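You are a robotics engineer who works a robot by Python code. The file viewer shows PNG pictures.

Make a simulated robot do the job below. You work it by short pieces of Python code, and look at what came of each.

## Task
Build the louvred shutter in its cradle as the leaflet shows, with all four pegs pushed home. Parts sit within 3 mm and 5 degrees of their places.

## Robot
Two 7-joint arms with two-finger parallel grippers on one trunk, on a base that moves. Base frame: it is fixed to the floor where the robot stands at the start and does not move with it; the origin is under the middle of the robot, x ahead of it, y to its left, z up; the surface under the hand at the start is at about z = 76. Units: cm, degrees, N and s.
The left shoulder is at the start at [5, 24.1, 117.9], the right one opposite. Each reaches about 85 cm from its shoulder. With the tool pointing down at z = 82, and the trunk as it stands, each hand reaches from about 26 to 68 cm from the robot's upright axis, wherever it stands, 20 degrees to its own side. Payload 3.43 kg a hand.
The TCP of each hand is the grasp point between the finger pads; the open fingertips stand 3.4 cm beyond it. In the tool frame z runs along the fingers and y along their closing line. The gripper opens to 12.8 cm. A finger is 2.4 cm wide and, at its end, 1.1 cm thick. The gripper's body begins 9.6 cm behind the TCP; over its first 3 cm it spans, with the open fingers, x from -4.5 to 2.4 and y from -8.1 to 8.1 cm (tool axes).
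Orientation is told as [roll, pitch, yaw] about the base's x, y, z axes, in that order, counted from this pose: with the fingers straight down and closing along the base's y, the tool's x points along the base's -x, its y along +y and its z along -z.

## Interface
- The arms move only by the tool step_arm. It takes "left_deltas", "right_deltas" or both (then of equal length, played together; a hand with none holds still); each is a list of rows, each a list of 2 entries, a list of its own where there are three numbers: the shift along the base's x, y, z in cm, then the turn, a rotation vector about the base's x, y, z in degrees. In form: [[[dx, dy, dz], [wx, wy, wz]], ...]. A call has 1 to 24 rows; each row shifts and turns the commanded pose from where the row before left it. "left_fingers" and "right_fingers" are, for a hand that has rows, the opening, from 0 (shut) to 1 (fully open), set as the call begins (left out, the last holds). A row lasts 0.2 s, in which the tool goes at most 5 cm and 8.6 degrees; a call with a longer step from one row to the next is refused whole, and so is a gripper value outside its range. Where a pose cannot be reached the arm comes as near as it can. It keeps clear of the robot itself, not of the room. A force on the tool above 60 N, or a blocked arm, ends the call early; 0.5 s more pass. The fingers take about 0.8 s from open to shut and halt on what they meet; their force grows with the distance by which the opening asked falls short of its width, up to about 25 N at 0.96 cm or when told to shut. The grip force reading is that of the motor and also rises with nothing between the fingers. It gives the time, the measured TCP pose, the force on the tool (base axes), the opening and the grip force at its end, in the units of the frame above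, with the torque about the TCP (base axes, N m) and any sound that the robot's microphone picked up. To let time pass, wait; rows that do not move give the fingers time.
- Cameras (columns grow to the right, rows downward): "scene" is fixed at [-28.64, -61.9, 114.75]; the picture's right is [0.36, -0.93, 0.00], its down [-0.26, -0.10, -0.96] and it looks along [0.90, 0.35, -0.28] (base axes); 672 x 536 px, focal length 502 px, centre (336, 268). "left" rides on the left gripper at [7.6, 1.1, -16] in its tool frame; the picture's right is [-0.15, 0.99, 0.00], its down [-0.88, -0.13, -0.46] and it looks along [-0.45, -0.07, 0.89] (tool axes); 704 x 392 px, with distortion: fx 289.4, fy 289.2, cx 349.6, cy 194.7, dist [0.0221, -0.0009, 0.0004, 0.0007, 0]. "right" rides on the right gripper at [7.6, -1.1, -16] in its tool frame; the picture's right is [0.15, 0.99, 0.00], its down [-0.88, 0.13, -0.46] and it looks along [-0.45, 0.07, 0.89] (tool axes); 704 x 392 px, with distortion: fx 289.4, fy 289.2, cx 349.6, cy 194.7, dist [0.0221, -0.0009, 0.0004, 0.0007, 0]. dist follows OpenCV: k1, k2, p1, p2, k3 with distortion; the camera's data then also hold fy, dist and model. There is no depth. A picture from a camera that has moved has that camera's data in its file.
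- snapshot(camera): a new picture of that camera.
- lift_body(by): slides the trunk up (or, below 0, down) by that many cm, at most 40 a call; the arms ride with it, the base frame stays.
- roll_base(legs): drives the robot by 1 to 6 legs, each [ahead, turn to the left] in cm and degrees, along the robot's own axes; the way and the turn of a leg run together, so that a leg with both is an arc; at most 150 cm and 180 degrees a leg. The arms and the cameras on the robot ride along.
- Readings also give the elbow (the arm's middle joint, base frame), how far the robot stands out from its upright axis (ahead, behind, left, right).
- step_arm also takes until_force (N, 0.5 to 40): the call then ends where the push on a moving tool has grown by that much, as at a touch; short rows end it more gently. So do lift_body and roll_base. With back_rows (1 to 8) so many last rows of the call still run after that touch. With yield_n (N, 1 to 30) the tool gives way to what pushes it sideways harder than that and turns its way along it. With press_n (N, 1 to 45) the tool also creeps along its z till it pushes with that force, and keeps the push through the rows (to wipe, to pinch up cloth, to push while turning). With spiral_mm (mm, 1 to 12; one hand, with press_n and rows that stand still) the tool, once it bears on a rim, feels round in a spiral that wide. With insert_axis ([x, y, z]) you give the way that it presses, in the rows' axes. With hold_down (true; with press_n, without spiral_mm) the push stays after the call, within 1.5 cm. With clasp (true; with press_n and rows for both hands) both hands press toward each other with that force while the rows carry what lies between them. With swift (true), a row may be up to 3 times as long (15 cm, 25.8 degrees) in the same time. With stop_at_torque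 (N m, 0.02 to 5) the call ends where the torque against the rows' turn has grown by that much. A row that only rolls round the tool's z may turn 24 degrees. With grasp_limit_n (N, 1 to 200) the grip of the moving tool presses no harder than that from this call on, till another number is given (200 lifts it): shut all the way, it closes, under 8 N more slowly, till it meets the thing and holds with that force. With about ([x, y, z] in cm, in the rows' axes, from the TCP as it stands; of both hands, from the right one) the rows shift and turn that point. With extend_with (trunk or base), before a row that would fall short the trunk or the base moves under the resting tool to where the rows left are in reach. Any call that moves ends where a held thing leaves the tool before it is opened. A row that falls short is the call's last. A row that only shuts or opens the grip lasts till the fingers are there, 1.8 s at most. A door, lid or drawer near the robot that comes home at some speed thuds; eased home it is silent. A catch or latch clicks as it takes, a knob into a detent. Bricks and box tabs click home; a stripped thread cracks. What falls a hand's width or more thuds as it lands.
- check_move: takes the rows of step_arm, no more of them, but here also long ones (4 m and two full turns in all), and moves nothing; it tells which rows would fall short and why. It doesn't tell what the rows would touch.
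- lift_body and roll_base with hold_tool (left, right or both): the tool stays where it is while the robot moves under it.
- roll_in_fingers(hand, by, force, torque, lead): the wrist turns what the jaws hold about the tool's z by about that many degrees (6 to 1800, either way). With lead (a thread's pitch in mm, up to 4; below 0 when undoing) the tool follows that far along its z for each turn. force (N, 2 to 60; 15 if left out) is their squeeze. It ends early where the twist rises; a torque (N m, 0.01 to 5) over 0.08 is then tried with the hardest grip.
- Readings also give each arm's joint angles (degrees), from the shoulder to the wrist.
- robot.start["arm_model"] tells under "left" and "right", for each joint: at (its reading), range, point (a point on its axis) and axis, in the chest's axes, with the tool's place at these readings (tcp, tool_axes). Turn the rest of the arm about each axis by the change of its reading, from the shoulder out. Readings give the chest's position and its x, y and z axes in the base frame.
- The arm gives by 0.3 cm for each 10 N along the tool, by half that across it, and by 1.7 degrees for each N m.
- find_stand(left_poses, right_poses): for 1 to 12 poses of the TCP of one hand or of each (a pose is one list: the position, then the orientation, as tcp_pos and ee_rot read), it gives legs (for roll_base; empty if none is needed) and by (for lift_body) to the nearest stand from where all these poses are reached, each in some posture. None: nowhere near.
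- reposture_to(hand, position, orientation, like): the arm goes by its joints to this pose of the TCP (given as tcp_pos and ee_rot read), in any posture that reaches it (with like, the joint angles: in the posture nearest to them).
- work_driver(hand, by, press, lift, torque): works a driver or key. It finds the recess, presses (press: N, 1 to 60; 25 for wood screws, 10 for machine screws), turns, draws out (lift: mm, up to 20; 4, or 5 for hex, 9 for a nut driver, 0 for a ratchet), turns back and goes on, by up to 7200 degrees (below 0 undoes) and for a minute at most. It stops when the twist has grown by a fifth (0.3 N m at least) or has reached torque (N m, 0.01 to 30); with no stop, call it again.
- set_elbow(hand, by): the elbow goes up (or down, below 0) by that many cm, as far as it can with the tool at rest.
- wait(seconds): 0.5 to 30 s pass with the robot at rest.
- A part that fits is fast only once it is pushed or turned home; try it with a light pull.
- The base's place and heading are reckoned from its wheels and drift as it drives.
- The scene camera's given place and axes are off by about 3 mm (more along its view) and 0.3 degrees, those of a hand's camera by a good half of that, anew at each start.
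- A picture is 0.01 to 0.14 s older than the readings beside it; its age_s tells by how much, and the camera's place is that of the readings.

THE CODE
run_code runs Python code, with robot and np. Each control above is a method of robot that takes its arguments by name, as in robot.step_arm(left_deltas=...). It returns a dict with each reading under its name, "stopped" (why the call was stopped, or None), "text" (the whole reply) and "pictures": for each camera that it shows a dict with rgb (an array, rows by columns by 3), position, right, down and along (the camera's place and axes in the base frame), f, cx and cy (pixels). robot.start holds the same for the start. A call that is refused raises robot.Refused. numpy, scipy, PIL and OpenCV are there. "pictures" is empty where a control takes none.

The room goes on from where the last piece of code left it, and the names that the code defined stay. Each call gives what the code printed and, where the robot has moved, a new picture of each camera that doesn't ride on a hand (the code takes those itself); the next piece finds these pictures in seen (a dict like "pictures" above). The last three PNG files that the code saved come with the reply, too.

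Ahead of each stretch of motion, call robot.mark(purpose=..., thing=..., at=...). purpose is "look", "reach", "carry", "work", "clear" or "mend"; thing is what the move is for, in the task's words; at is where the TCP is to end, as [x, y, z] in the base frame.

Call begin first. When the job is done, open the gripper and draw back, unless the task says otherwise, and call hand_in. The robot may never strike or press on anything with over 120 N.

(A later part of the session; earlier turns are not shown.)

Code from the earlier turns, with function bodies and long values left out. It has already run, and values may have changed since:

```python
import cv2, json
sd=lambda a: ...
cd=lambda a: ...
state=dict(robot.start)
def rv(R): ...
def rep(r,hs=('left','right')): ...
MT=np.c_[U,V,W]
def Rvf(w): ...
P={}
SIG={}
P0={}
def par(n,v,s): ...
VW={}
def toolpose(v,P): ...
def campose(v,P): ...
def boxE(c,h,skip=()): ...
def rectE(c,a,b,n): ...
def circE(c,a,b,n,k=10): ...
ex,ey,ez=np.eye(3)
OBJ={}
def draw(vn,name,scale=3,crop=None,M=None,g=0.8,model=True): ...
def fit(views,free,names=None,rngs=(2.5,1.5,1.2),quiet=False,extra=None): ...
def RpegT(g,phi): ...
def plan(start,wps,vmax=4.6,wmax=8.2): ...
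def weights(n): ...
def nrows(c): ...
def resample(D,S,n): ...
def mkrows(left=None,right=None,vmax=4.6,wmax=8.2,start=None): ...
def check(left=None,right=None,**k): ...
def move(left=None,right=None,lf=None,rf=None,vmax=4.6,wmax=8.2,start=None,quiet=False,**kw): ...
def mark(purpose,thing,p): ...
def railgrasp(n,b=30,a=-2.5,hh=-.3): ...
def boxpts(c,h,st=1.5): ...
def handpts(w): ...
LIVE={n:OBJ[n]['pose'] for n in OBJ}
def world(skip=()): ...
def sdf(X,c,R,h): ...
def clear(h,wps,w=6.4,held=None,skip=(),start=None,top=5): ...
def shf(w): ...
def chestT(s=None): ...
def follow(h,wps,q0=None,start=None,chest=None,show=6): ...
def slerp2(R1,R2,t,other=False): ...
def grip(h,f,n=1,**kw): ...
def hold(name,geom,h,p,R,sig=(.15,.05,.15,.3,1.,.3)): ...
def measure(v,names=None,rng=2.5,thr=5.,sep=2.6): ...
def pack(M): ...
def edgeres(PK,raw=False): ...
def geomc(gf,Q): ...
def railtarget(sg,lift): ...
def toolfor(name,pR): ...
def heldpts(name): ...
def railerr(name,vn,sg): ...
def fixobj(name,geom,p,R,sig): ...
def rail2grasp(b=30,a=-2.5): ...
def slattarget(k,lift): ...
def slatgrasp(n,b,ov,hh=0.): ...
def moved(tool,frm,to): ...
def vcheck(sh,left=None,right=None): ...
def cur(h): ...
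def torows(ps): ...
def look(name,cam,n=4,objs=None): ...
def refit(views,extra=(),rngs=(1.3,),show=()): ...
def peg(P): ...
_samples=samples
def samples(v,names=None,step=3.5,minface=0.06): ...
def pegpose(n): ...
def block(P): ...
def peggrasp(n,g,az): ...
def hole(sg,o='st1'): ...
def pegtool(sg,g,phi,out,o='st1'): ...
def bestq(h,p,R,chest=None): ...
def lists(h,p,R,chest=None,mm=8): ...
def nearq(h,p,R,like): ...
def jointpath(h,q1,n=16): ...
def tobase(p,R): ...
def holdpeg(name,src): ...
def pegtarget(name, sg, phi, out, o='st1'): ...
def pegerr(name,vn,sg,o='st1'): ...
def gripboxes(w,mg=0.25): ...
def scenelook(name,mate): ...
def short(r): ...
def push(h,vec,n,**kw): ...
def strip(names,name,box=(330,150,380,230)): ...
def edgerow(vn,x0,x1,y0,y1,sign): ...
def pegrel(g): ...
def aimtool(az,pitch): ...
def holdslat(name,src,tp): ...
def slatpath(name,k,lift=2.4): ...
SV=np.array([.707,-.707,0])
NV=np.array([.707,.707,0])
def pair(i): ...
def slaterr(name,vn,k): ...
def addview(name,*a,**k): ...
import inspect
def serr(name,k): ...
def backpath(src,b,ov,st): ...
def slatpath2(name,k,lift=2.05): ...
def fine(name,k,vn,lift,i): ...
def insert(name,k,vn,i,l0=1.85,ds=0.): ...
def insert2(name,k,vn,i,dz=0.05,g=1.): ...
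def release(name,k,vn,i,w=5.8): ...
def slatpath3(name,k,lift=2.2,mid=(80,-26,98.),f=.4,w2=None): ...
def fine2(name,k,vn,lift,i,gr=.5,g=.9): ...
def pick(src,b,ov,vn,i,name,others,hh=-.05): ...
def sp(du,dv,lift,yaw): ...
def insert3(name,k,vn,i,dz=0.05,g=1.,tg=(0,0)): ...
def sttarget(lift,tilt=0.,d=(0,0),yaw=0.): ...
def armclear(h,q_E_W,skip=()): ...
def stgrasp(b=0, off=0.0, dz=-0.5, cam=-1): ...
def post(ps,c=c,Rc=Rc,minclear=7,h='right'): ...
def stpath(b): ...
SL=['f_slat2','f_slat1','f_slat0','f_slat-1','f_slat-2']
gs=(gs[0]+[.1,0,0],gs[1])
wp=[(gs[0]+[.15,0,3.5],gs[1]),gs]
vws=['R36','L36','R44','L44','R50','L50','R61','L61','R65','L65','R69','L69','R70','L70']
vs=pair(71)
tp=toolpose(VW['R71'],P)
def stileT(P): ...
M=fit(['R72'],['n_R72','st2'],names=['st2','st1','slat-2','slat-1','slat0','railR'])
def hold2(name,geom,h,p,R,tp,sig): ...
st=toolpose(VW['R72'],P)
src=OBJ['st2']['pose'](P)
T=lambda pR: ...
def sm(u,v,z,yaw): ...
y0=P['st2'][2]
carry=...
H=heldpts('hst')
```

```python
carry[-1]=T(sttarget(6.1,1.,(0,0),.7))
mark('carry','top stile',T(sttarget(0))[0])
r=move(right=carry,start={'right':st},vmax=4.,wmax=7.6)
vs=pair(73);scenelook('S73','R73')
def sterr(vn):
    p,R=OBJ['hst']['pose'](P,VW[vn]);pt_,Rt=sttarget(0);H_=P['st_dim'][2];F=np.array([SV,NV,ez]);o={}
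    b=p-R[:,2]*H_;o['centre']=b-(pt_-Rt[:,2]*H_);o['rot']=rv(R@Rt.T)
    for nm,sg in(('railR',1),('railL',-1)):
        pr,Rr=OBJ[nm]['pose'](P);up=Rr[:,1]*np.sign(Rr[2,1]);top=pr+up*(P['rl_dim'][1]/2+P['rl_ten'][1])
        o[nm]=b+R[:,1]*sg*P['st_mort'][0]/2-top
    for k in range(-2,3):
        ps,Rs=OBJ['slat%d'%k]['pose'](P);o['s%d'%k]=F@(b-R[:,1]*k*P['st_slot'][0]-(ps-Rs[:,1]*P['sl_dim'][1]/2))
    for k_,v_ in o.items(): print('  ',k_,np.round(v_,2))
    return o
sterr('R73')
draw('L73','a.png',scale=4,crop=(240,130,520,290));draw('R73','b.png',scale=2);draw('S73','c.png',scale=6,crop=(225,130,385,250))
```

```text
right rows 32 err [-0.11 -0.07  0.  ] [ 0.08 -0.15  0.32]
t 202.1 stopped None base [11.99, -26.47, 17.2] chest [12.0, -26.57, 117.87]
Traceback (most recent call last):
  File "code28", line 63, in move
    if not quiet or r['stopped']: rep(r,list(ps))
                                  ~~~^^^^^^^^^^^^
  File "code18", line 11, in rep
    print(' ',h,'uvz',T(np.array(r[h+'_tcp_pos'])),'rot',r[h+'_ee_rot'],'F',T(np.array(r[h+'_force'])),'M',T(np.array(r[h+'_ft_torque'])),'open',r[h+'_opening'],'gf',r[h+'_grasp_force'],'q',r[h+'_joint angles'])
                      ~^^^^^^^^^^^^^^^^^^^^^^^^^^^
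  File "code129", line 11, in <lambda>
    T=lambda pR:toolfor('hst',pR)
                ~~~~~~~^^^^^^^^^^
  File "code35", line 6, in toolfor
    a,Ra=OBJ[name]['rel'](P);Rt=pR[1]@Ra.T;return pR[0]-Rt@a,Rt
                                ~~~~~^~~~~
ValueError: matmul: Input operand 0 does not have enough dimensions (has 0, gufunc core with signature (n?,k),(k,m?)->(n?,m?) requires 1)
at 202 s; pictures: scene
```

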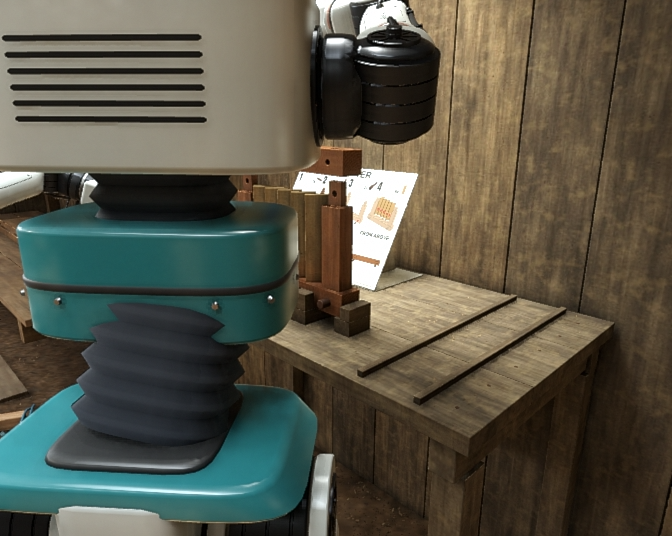

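```python
T=lambda p:MT.T@np.array(p)
TS=lambda pR:toolfor('hst',pR)
def sm(u,v,z,yaw): return TS((np.array([u,v,z]),Rvf([0,0,yaw])))
rep(state,['right'])
vs=pair(73);scenelook('S73','R73')
def sterr(vn,show=True):
    p,R=OBJ['hst']['pose'](P,VW[vn]);pt_,Rt=sttarget(0);H_=P['st_dim'][2];F=np.array([SV,NV,ez]);o={}
    b=p-R[:,2]*H_;o['centre']=b-(pt_-Rt[:,2]*H_);o['rot']=rv(R@Rt.T)
    for nm,sg in(('railR',1),('railL',-1)):
        pr,Rr=OBJ[nm]['pose'](P);up=Rr[:,1]*np.sign(Rr[2,1]);top=pr+up*(P['rl_dim'][1]/2+P['rl_ten'][1])
        o[nm]=b+R[:,1]*sg*P['st_mort'][0]/2-top
    for k in range(-2,3):
        ps,Rs=OBJ['slat%d'%k]['pose'](P);o['s%d'%k]=F@(b-R[:,1]*k*P['st_slot'][0]-(ps-Rs[:,1]*P['sl_dim'][1]/2))
    if show:
        for k_,v_ in o.items(): print('  ',k_,np.round(v_,2))
    return o
sterr('R73')
draw('L73','a.png',scale=4,crop=(240,130,520,290));draw('R73','b.png',scale=2);draw('S73','c.png',scale=6,crop=(225,130,385,250))
```

```text
t 202.1 stopped None base [11.99, -26.47, 17.2] chest [12.0, -26.57, 117.87]
  right uvz [ 64.33  10.7  109.63] rot [0.0, -12.2, -113.1] F [ 0.25 -0.55 -5.4 ] M [0.   0.01 0.  ] open 4.98 gf 24.8 q [112.8, 2.3, -103.4, 52.9, -64.7, 106.6, -0.6]
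   {'arm_model': {'left': {'at': [113.82, 19.63, -91.03, 89.41, -67.55, 97.03, -108.93], 'range': [[-66.0, 170.0], [-23.0, 147.0], [-147.0, 147.0], [2.0, 144.0], [-164.0, 164.0], [-115.0, 115.0], [-172.0, 172.0]], 'point': [[5.0, 17.67, 0.0], [5.0, 24.11, 0.0], [13.01, 27.24, 3.54], [32.34, 32.65, 12.03], [37.16, 24.33, 13.97], [43.76, 5.19, 16.48], [43.76, 5.19, 10.98]], 'axis': [[0.0, -1.0, 0.0], [-0.4039, 0.0, 0.9148], [-0.8616, -0.336, -0.3804], [0.3983, 0.017, -0.9171], [-0.3234, 0.9382, -0.1231], [0.9454, 0.3259, 0.0002], [-0.0004, 0.0006, 1.0]], 'slides': [False, False, False, False, False, False, False], 'tcp': [43.77, 5.18, -7.12], 'tool_axes': [[-1.0, -0.0016, -0.0004], [-0.0016, 1.0, -0.0006], [0.0004, -0.0006, -1.0]]}, 'right': {'at': [-10.87, 109.17, 29.03, 116.8, -65.24, 96.25, -145.05], 'range': [[-66.0, 170.0], [-23.0, 147.0], [-147.0, 147.0], [2.0, 144.0], [-164.0, 164.0], [-115.0, 115.0], [-172.0, 172.0]], 'point': [[5.0, -17.68, 0.0], [5.0, -24.12, 0.0], [5.58, -32.9, 3.0], [8.81, -53.08, 10.57], [17.6, -49.16, 12.45], [34.24, -37.57, 14.68], [34.24, -37.57, 9.18]], 'axis': [[0.0, -1.0, 0.0], [-0.9821, 0.0, 0.1886], [0.0619, -0.9445, 0.3225], [-0.3208, 0.2872, 0.9026], [0.8157, 0.5682, 0.1091], [-0.5716, 0.8206, -0.0001], [0.0003, 0.0001, -1.0]], 'slides': [False, False, False, False, False, False, False], 'tcp': [34.25, -37.57, -8.92], 'tool_axes': [[-1.0, 0.0015, -0.0003], [0.0015, 1.0, 0.0001], [0.0003, 0.0001, -1.0]]}}, "left joints allow a turn about the tool's z of": [100.0, -270.0], "right joints allow a turn about the tool's z of": [180.0, -170.0], 'stopped in row 8 (left hand)': "the force on the tool changed by as much as was asked; the commanded pose now lies on the row's line, as far along as the tool got", 'stopped in row 6 (left hand)': "the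 force on the tool changed by as much as was asked; the commanded pose now lies on the row's line, as far along as the tool got", 'stopped in row 10 (left hand)': "the force on the tool changed by as much as was asked; the commanded pose now lies on the row's line, as far along as the tool got", 'stopped in row 5 (right hand)': "the force on the tool changed by as much as was asked; the commanded pose now lies on the row's line, as far along as the tool got", 'stopped in row 9 (right hand)': "the force on the tool changed by as much as was asked; the commanded pose now lies on the row's line, as far along as the tool got", 'stopped in row 4 (right hand)': "the force on the tool changed by as much as was asked; the commanded pose now lies on the row's line, as far along as the tool got", 'stopped in row 10 (right hand)': "the force on the tool changed by as much as was asked; the commanded pose now lies on the row's line, as far along as the tool got", 'stopped in row 11 (right hand)': "the force on the tool changed by as much as was asked; the commanded pose now lies on the row's line, as far along as the tool got"}
   centre [-0.15 -0.08  6.09]
   rot [ 1.06 -0.14  0.95]
   railR [ 0.07 -0.07  1.13]
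   railL [-0.36 -0.12  1.73]
   s-2 [-0.02 -0.06  4.11]
   s-1 [-0.06 -0.07  4.18]
   s0 [-0.12 -0.12  4.27]
   s1 [-0.15 -0.16  4.31]
   s2 [-0.18 -0.24  4.39]
at 202 s; pictures: a.png, b.png, c.png
```

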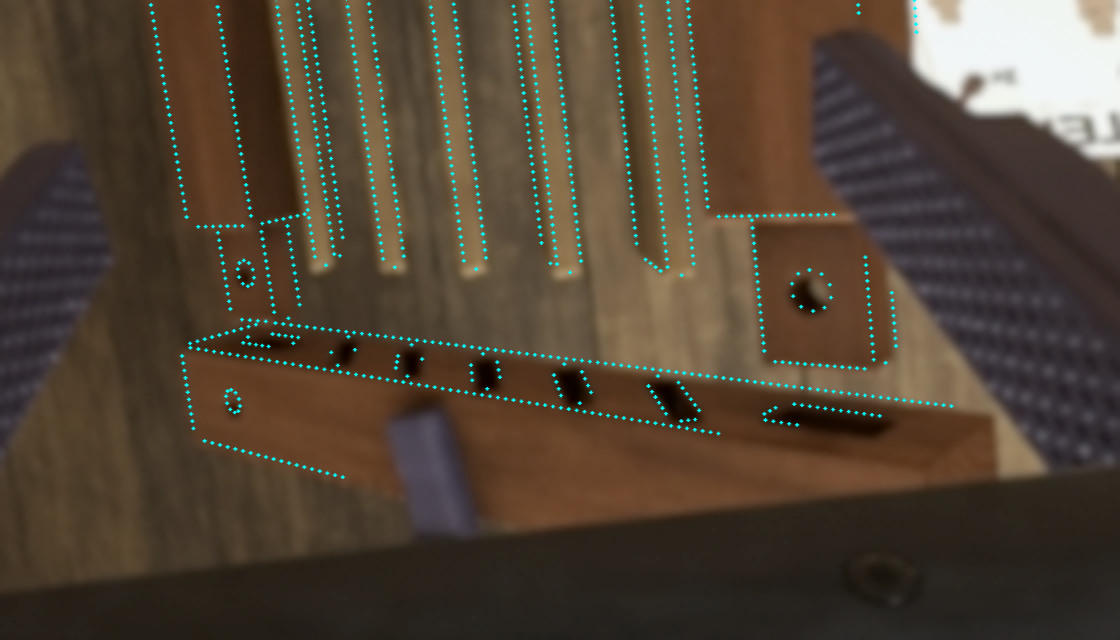

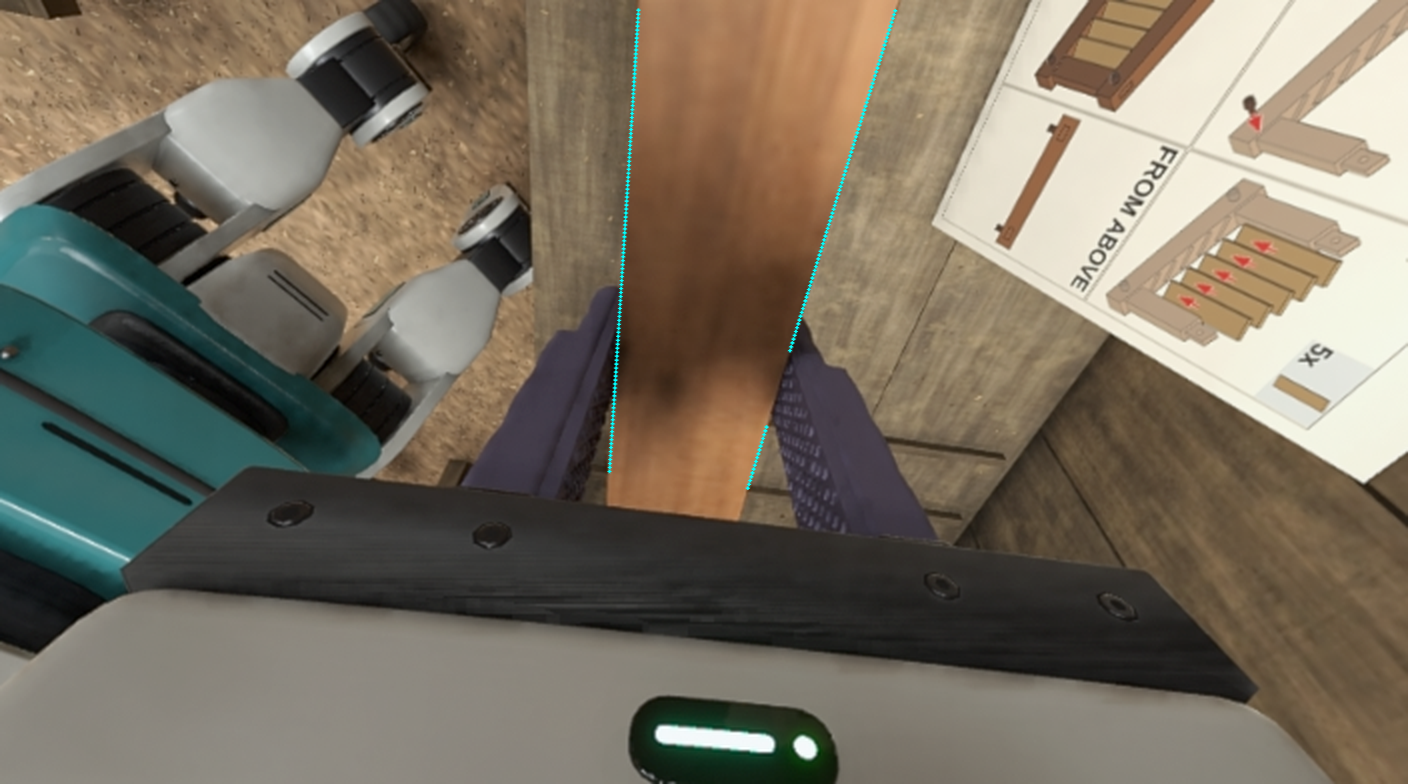

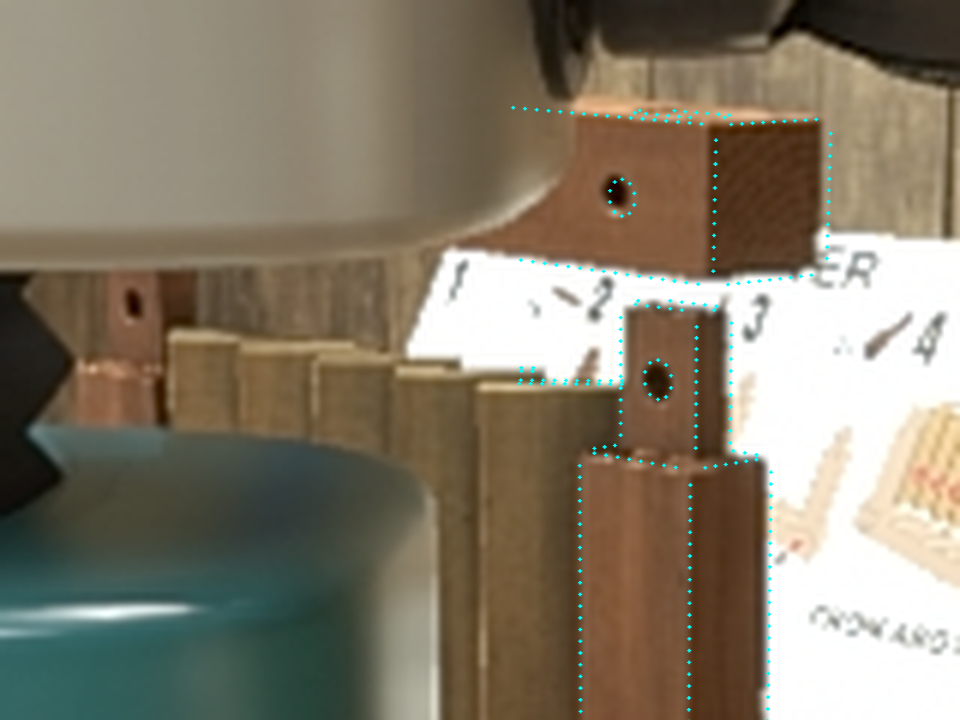

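```python
src_=inspect.getsource(_samples).replace("def samples(","def _samples(").replace("if v['cam']!='scene':","if v['cam']!='scene' and 'mask' not in v:").replace("            for pp,RR,c,h in occ:","            if 'mask' in v: ok&=~v['mask'][np.clip(uv[:,1].astype(int),0,Hh-1),np.clip(uv[:,0].astype(int),0,Ww-1)]\n            for pp,RR,c,h in occ:")
exec(src_)
def polymask(shape,polys,mg):
    m=np.zeros(shape,np.uint8)
    for p_ in polys: cv2.fillPoly(m,[np.round(np.array(p_)).astype(np.int32)],1)
    return cv2.dilate(m,cv2.getStructuringElement(cv2.MORPH_ELLIPSE,(2*mg+1,2*mg+1)))>0
LMASK=polymask((392,704),[np.array([(497,338),(520,330),(536,385),(500,450),(440,560),(250,585),(350,470),(440,400)])/2,np.array([(885,280),(905,272),(940,295),(1010,325),(1200,470),(1005,497),(886,340)])/2,np.array([(0,740),(200,590),(1215,470),(1408,600),(1408,784),(0,784)])/2],3)
def smask(cz):
    d=(117.87-cz)*13.
    return polymask((536,672),[[(0,0),(440,0),(440,140+d),(400,148+d),(345,140+d),(322,147+d),(320,160+d),(300,171+d),(240,175+d),(238,200+d),(270,202+d),(297,211+d),(299,330),(250,345),(320,410),(340,536),(0,536)]],3)
def tri(i):
    vs=pair(i);VW[vs[1]]['mask']=LMASK;s=scenelook('S%d'%i,vs[0]);s['occ']=s['occ'][1:];s['mask']=smask(state['chest'][2] if 'chest' in state else 117.87);return vs+['S%d'%i]
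print([k for k in state.keys() if 'chest' in k or 'base' in k])
VW['L73']['mask']=LMASK;VW['S73']['occ']=VW['S73']['occ'][1:];VW['S73']['mask']=smask(117.87)
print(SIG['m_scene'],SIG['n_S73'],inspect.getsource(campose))
vs=['R73','L73','S73']
M=fit(vs,['n_R73','n_L73','n_S73','m_scene','h_hst'])
print(P['n_R73'],P['n_L73'],P['n_S73'])
sterr('R73')
draw('L73','a.png',scale=5,crop=(270,160,510,270),M=M);draw('S73','c.png',scale=7,crop=(225,130,385,250),M=M)
```

```text
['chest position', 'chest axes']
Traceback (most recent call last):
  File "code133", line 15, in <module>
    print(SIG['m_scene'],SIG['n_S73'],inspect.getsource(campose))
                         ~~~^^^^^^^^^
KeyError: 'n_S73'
at 202 s; pictures: none, as the robot has not moved
```

```python
def tri(i):
    vs=pair(i);VW[vs[1]]['mask']=LMASK;s=scenelook('S%d'%i,vs[0]);s['occ']=s['occ'][1:];s['mask']=smask(state['chest position'][2]);return vs+['S%d'%i]
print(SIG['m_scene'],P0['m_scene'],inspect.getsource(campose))
vs=['R73','L73','S73']
M=fit(vs,['n_R73','n_L73','m_scene','h_hst','b_scene'])
print(P['n_R73'],P['n_L73'])
sterr('R73')
draw('L73','a.png',scale=5,crop=(270,160,510,270),M=M);draw('S73','c.png',scale=7,crop=(225,130,385,250),M=M)
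```

```text
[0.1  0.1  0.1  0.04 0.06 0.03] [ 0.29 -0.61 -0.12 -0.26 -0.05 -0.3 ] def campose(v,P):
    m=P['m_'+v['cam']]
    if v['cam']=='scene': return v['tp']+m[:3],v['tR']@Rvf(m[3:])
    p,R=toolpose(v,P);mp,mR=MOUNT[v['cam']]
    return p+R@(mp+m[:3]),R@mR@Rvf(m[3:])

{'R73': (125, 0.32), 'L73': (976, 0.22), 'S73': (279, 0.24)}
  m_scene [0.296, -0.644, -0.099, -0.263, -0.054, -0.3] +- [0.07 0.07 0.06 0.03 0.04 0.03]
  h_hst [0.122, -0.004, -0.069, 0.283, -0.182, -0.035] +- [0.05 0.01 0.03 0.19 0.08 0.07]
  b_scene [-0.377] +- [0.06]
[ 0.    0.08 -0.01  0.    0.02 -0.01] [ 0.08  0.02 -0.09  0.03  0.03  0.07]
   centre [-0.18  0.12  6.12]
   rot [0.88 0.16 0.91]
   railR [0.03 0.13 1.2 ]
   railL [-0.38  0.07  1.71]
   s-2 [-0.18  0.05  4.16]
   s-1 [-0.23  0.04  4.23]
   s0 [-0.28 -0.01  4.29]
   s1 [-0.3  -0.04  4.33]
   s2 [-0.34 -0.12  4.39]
at 202 s; pictures: a.png, c.png
```

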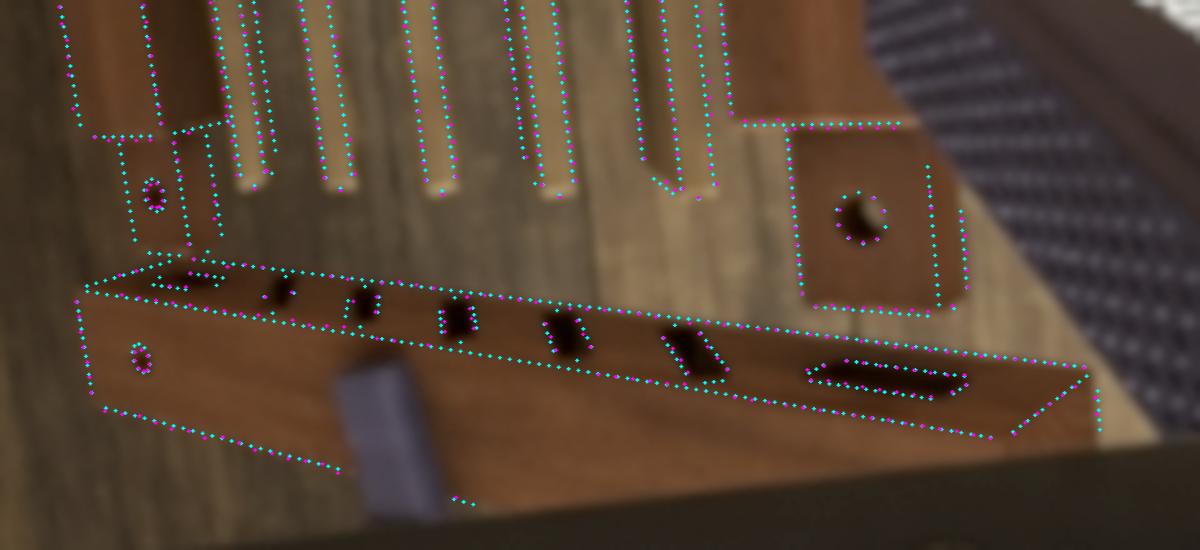

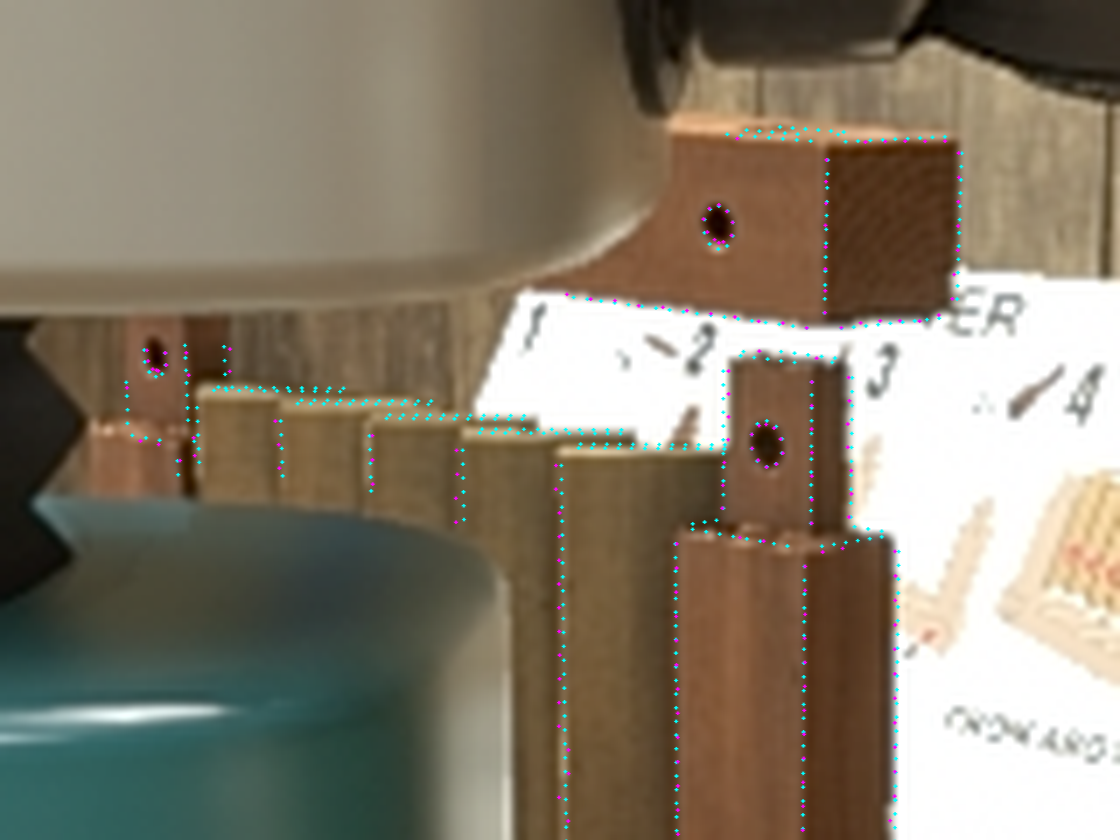

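```python
def stmove(vn,d,rot=(0,0,0),pre=None,**kw):
    st=toolpose(VW[vn],P);p,R=OBJ['hst']['pose'](P,VW[vn]);b=p-R[:,2]*P['st_dim'][2];Rd=Rvf(np.array(rot,float))
    f=lambda dd:(b+np.array(dd,float)+Rd@(st[0]-b),Rd@st[1])
    wps=[f(d)] if pre is None else [(*f([d[0],d[1],pre]),0),f(d)]
    return move(right=wps,start={'right':st},**kw)
HV=['R73','L73','S73']
def stlook(i,show=True):
    vs=tri(i);HV.extend(vs);use=HV[-9:]
    M=fit(use,['n_'+x for x in use if x[0]!='S']+['m_scene','h_hst']);o=sterr(vs[0])
    if show: draw(vs[1],'a.png',scale=5,crop=(270,160,510,270),M=M);draw(vs[2],'c.png',scale=7,crop=(225,130,385,250),M=M)
    return o
r=stmove('R73',[.18,-.11,-.9],[0,-.1,-.85],vmax=.5)
o=stlook(74)
```

```text
right rows 2 err [ 0.24 -0.11 -0.05] [ 0.02  0.18 -0.19]
t 202.9 stopped None base [11.99, -26.47, 17.2] chest [12.0, -26.56, 117.88]
  right uvz [ 64.7   10.54 108.65] rot [-0.1, -12.2, -114.2] F [ 0.38 -0.6  -4.3 ] M [0.01 0.   0.02] open 4.98 gf 25.5 q [112.1, 3.1, -103.7, 54.0, -65.0, 105.6, 0.5]
   {"right joints allow a turn about the tool's z of": [180.0, -170.0]}
{'R73': (127, 0.35), 'L73': (977, 0.22), 'S73': (280, 0.23), 'R74': (126, 0.34), 'L74': (974, 0.22), 'S74': (275, 0.25)}
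  m_scene [0.336, -0.634, -0.087, -0.275, -0.067, -0.299] +- [0.07 0.06 0.06 0.03 0.04 0.03]
  h_hst [0.153, -0.003, -0.091, 0.31, -0.244, -0.061] +- [0.04 0.01 0.02 0.15 0.06 0.05]
   centre [ 0.14 -0.04  5.19]
   rot [ 0.82  0.23 -0.03]
   railR [ 0.13 -0.03  0.3 ]
   railL [ 0.16 -0.08  0.78]
   s-2 [0.07 0.07 3.25]
   s-1 [0.07 0.1  3.31]
   s0 [0.06 0.11 3.37]
   s1 [0.08 0.12 3.4 ]
   s2 [0.1  0.09 3.46]
at 203 s; pictures: scene, a.png, c.png
```

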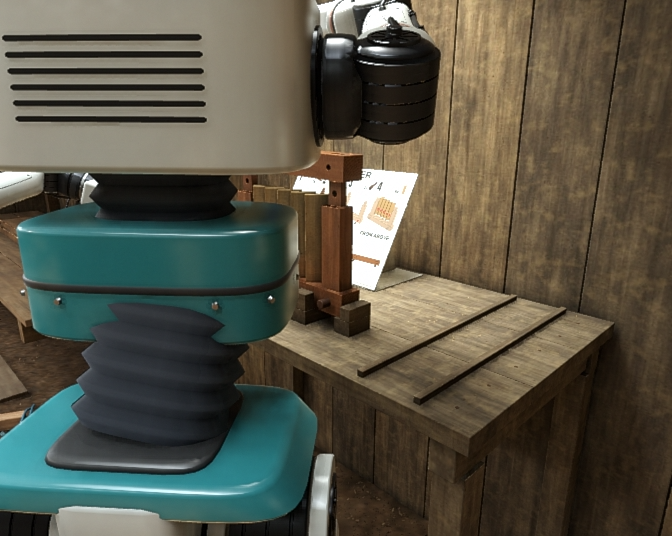

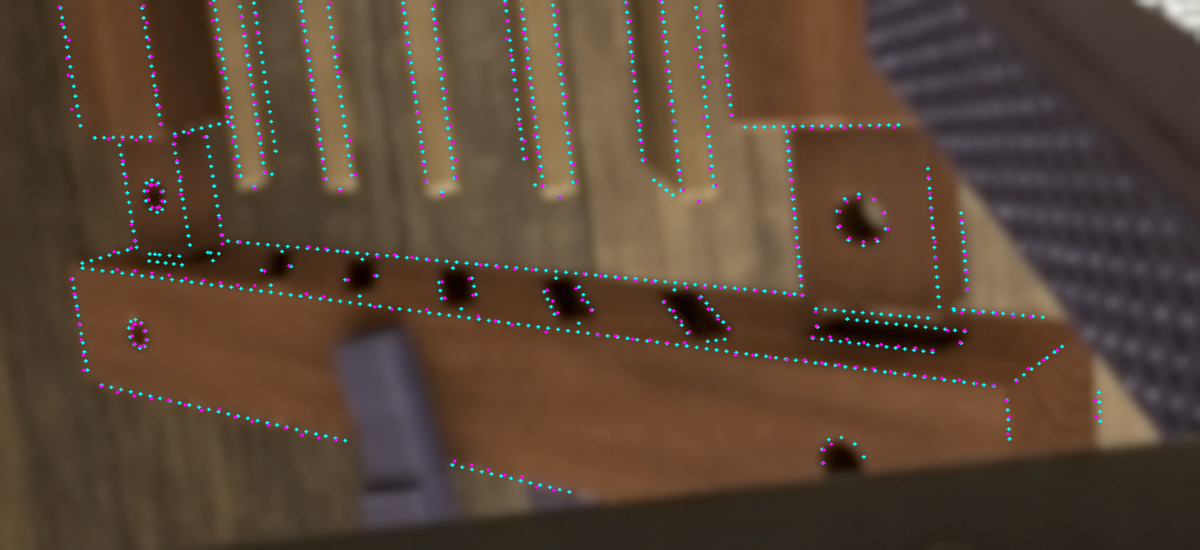

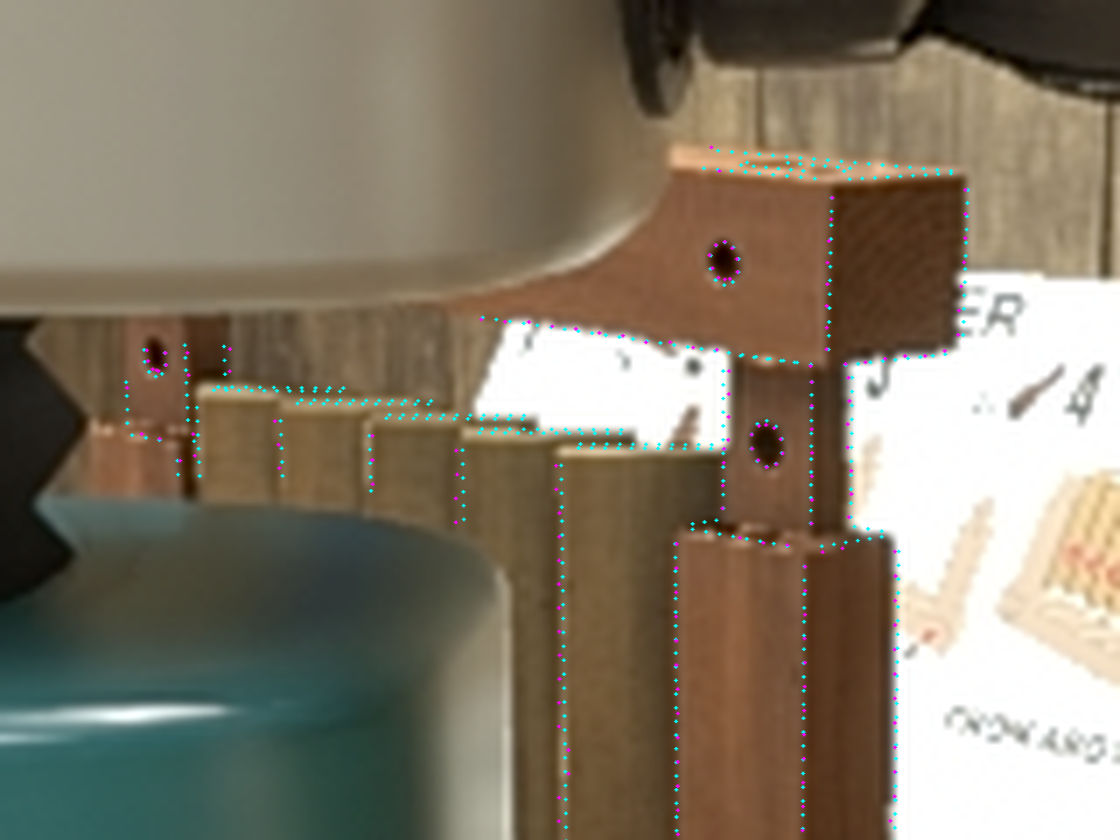

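```python
r=stmove('R74',[-.12,.04,-2.8],pre=-.05,vmax=.25,until_force=3)
o=stlook(75)
```

```text
right rows 14 err [0.02 0.02 0.03] [0.01 0.04 0.02]
t 206.1 stopped None base [11.99, -26.47, 17.2] chest [12.0, -26.55, 117.87]
  right uvz [ 64.5   10.62 105.9 ] rot [-0.1, -12.2, -114.1] F [ 0.26 -0.1  -5.5 ] M [-0.01 -0.    0.01] open 4.98 gf 24.9 q [109.7, 3.9, -104.4, 56.8, -66.2, 102.6, 2.0]
   {"right joints allow a turn about the tool's z of": [180.0, -170.0]}
{'R73': (129, 0.33), 'L73': (975, 0.22), 'S73': (285, 0.24), 'R74': (129, 0.37), 'L74': (974, 0.22), 'S74': (275, 0.26), 'R75': (128, 0.42), 'L75': (943, 0.23), 'S75': (247, 0.22)}
  m_scene [0.344, -0.628, -0.078, -0.281, -0.067, -0.294] +- [0.06 0.05 0.06 0.03 0.03 0.02]
  h_hst [0.138, -0.005, -0.1, 0.421, -0.227, -0.086] +- [0.03 0.   0.02 0.13 0.05 0.05]
   centre [-0.    0.02  2.37]
   rot [0.86 0.37 0.07]
   railR [ 0.01  0.03 -2.53]
   railL [-0.01 -0.02 -2.04]
   s-2 [-0.07  0.02  0.42]
   s-1 [-0.07  0.05  0.48]
   s0 [-0.08  0.05  0.55]
   s1 [-0.07  0.06  0.58]
   s2 [-0.06  0.02  0.65]
at 206 s; pictures: scene, a.png, c.png
```

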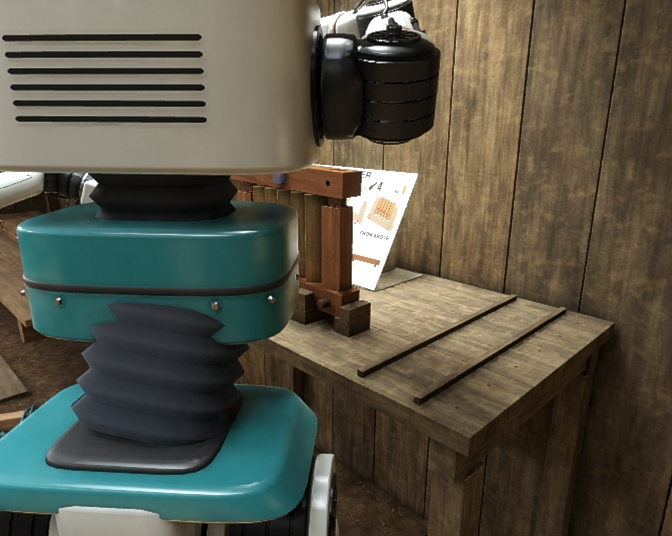

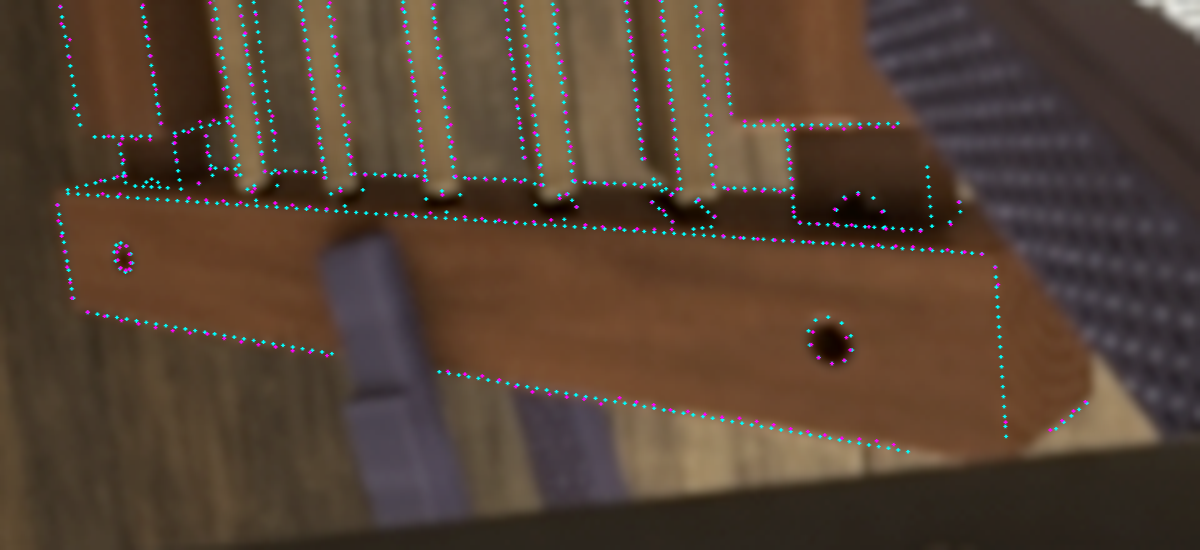

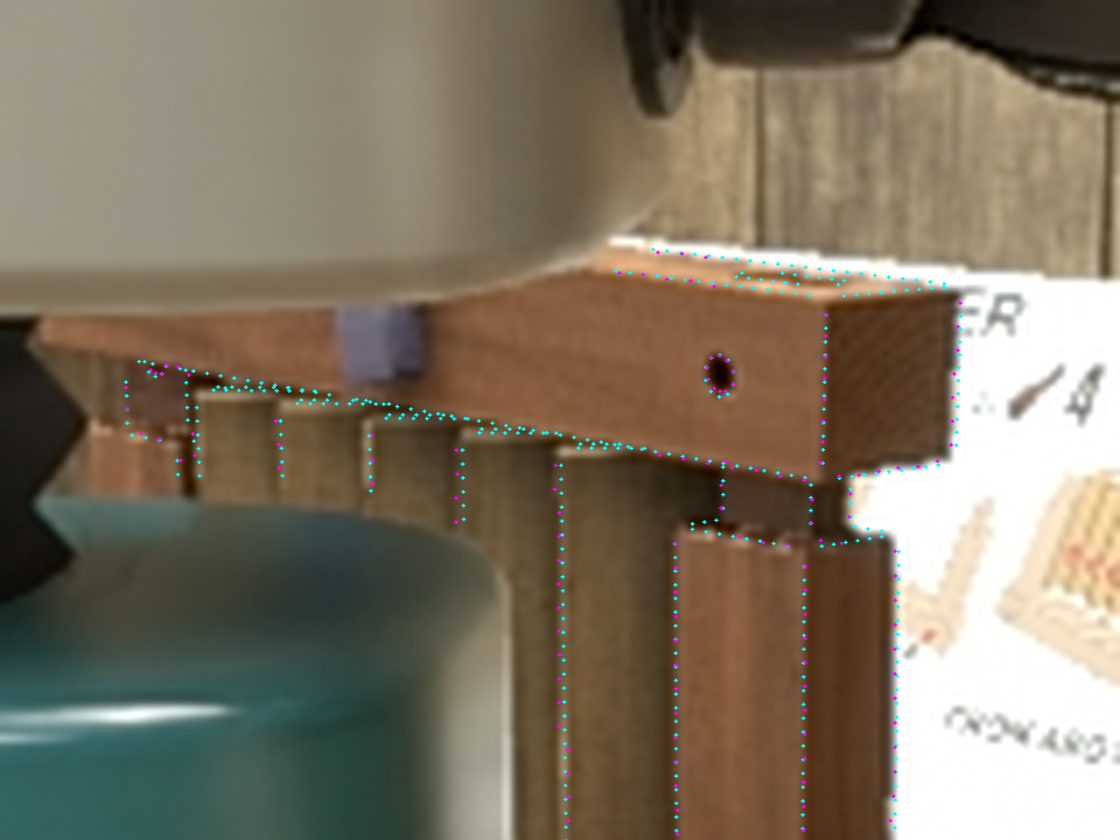

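```python
r=stmove('R75',[.015,-.07,-1.3],pre=-.1,vmax=.2,until_force=3)
o=stlook(76)
```

```text
right rows 9 err [ 0.02 -0.01 -0.02] [-0.01  0.01 -0.08]
t 208.2 stopped None base [11.99, -26.47, 17.2] chest [12.0, -26.55, 117.87]
  right uvz [ 64.51  10.56 104.51] rot [-0.1, -12.2, -114.1] F [ 0.09  1.25 -5.1 ] M [0.02 0.03 0.01] open 4.98 gf 25.3 q [108.6, 4.3, -104.9, 57.9, -66.8, 101.2, 2.5]
   {"right joints allow a turn about the tool's z of": [180.0, -170.0]}
{'R74': (128, 0.39), 'L74': (974, 0.22), 'S74': (279, 0.27), 'R75': (127, 0.42), 'L75': (943, 0.23), 'S75': (246, 0.22), 'R76': (127, 0.39), 'L76': (881, 0.22), 'S76': (253, 0.2)}
  m_scene [0.326, -0.617, -0.077, -0.28, -0.052, -0.289] +- [0.06 0.05 0.06 0.03 0.04 0.02]
  h_hst [0.131, -0.007, -0.112, 0.455, -0.27, -0.095] +- [0.03 0.   0.02 0.13 0.05 0.05]
   centre [ 0.02 -0.01  1.09]
   rot [0.79 0.41 0.01]
   railR [ 0.02 -0.   -3.8 ]
   railL [ 0.03 -0.05 -3.34]
   s-2 [-0.04  0.01 -0.85]
   s-1 [-0.04  0.05 -0.79]
   s0 [-0.05  0.05 -0.73]
   s1 [-0.03  0.06 -0.71]
   s2 [-0.01  0.03 -0.65]
at 208 s; pictures: scene, a.png, c.png
```

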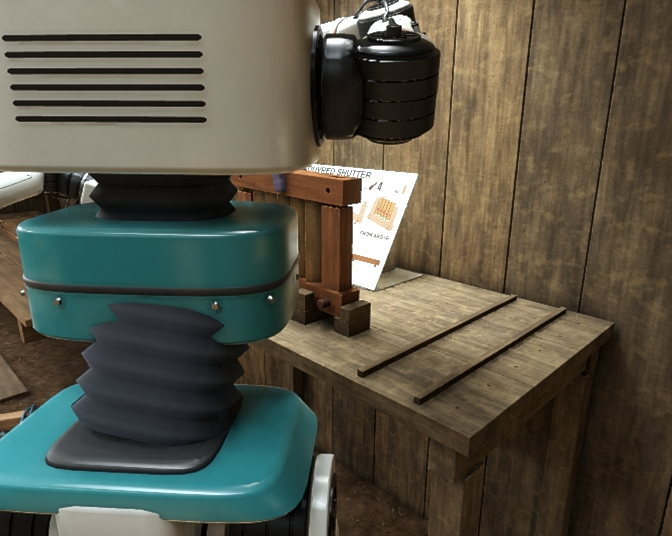

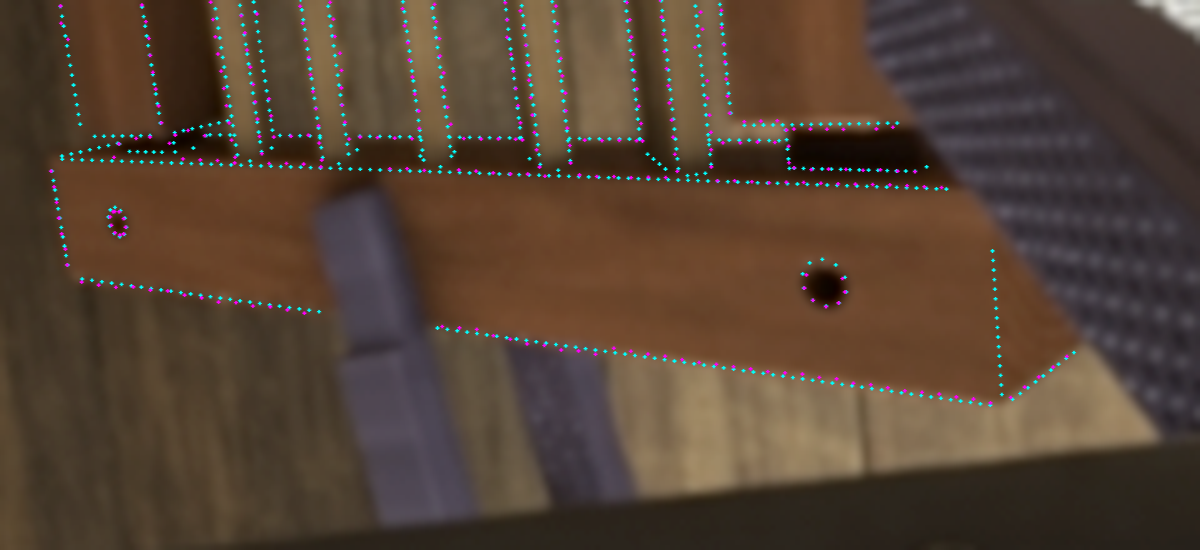

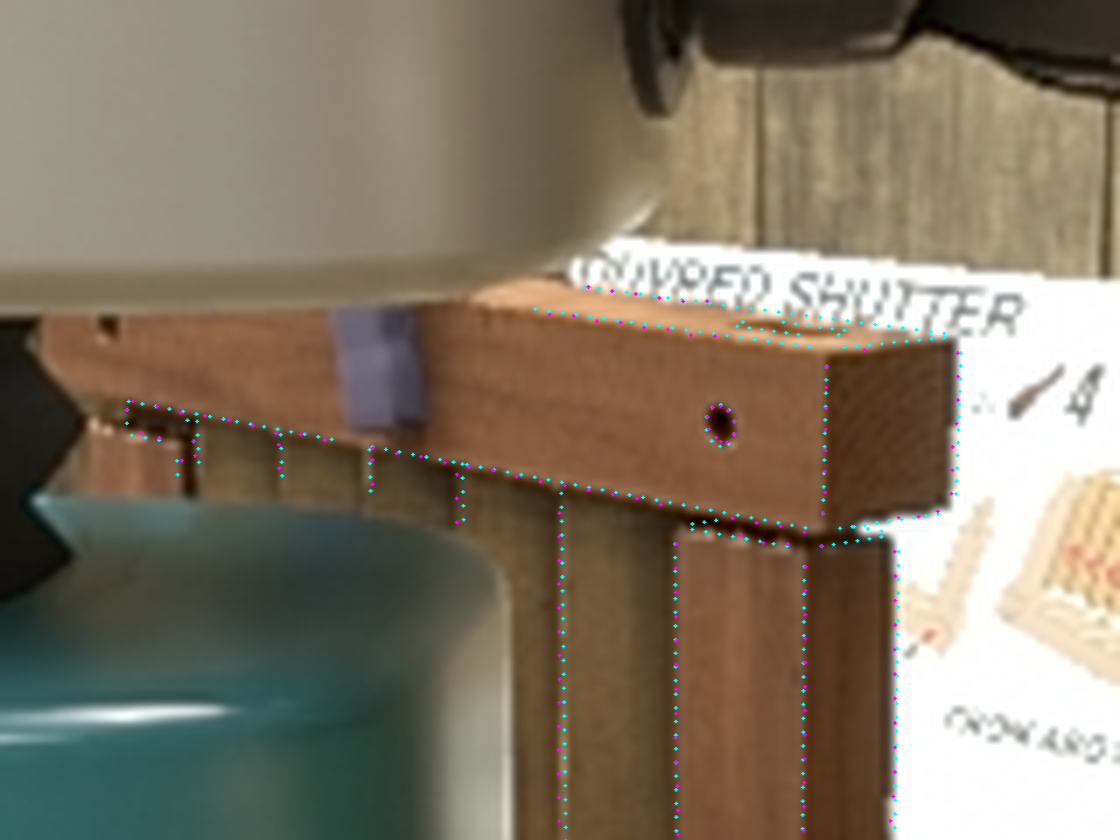

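```python
mark('work','top stile',TS(sttarget(0))[0])
st=toolpose(VW['R76'],P);p,R=OBJ['hst']['pose'](P,VW['R76']);b=p-R[:,2]*P['st_dim'][2];Rd=Rvf([-.85,-.25,0])
f=lambda dd:(b+np.array(dd,float)+Rd@(st[0]-b),Rd@st[1])
r=move(right=[(*f([0,0,-.55]),0),f([0,0,-1.6])],start={'right':st},vmax=.2,until_force=10)
o=stlook(77)
```

```text
right rows 10 err [-0.09 -0.04  0.71] [-0.04  0.16  0.  ]
t 210.6 stopped stopped in row 9 (right hand): the force on the tool changed by as much as was asked; the commanded pose now lies on the row's line, as far along as the tool got base [11.99, -26.47, 17.2] chest [11.99, -26.56, 117.87]
  right uvz [ 64.4   10.64 103.65] rot [0.0, -13.1, -114.1] F [-0.21  0.46 -2.8 ] M [ 0.01  0.02 -0.07] open 4.98 gf 24.6 q [107.6, 3.6, -105.3, 57.1, -67.1, 101.3, 2.3]
   {"right joints allow a turn about the tool's z of": [180.0, -170.0], 'stopped in row 9 (right hand)': "the force on the tool changed by as much as was asked; the commanded pose now lies on the row's line, as far along as the tool got"}
{'R75': (123, 0.42), 'L75': (943, 0.23), 'S75': (248, 0.23), 'R76': (124, 0.38), 'L76': (883, 0.22), 'S76': (253, 0.2), 'R77': (125, 0.42), 'L77': (806, 0.24), 'S77': (248, 0.23)}
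  m_scene [0.297, -0.602, -0.081, -0.273, -0.03, -0.278] +- [0.06 0.06 0.06 0.03 0.04 0.03]
  h_hst [0.108, -0.006, -0.115, 0.504, -0.292, -0.12] +- [0.03 0.   0.02 0.13 0.05 0.05]
   centre [-0.04 -0.03  0.18]
   rot [-0.14  0.33  0.02]
   railR [-0.04 -0.02 -4.48]
   railL [-0.03 -0.07 -4.46]
   s-2 [-0.06 -0.05 -1.62]
   s-1 [-0.07 -0.01 -1.63]
   s0 [-0.07 -0.01 -1.64]
   s1 [-0.06  0.   -1.68]
   s2 [-0.04 -0.03 -1.69]
at 211 s; pictures: scene, a.png, c.png
```

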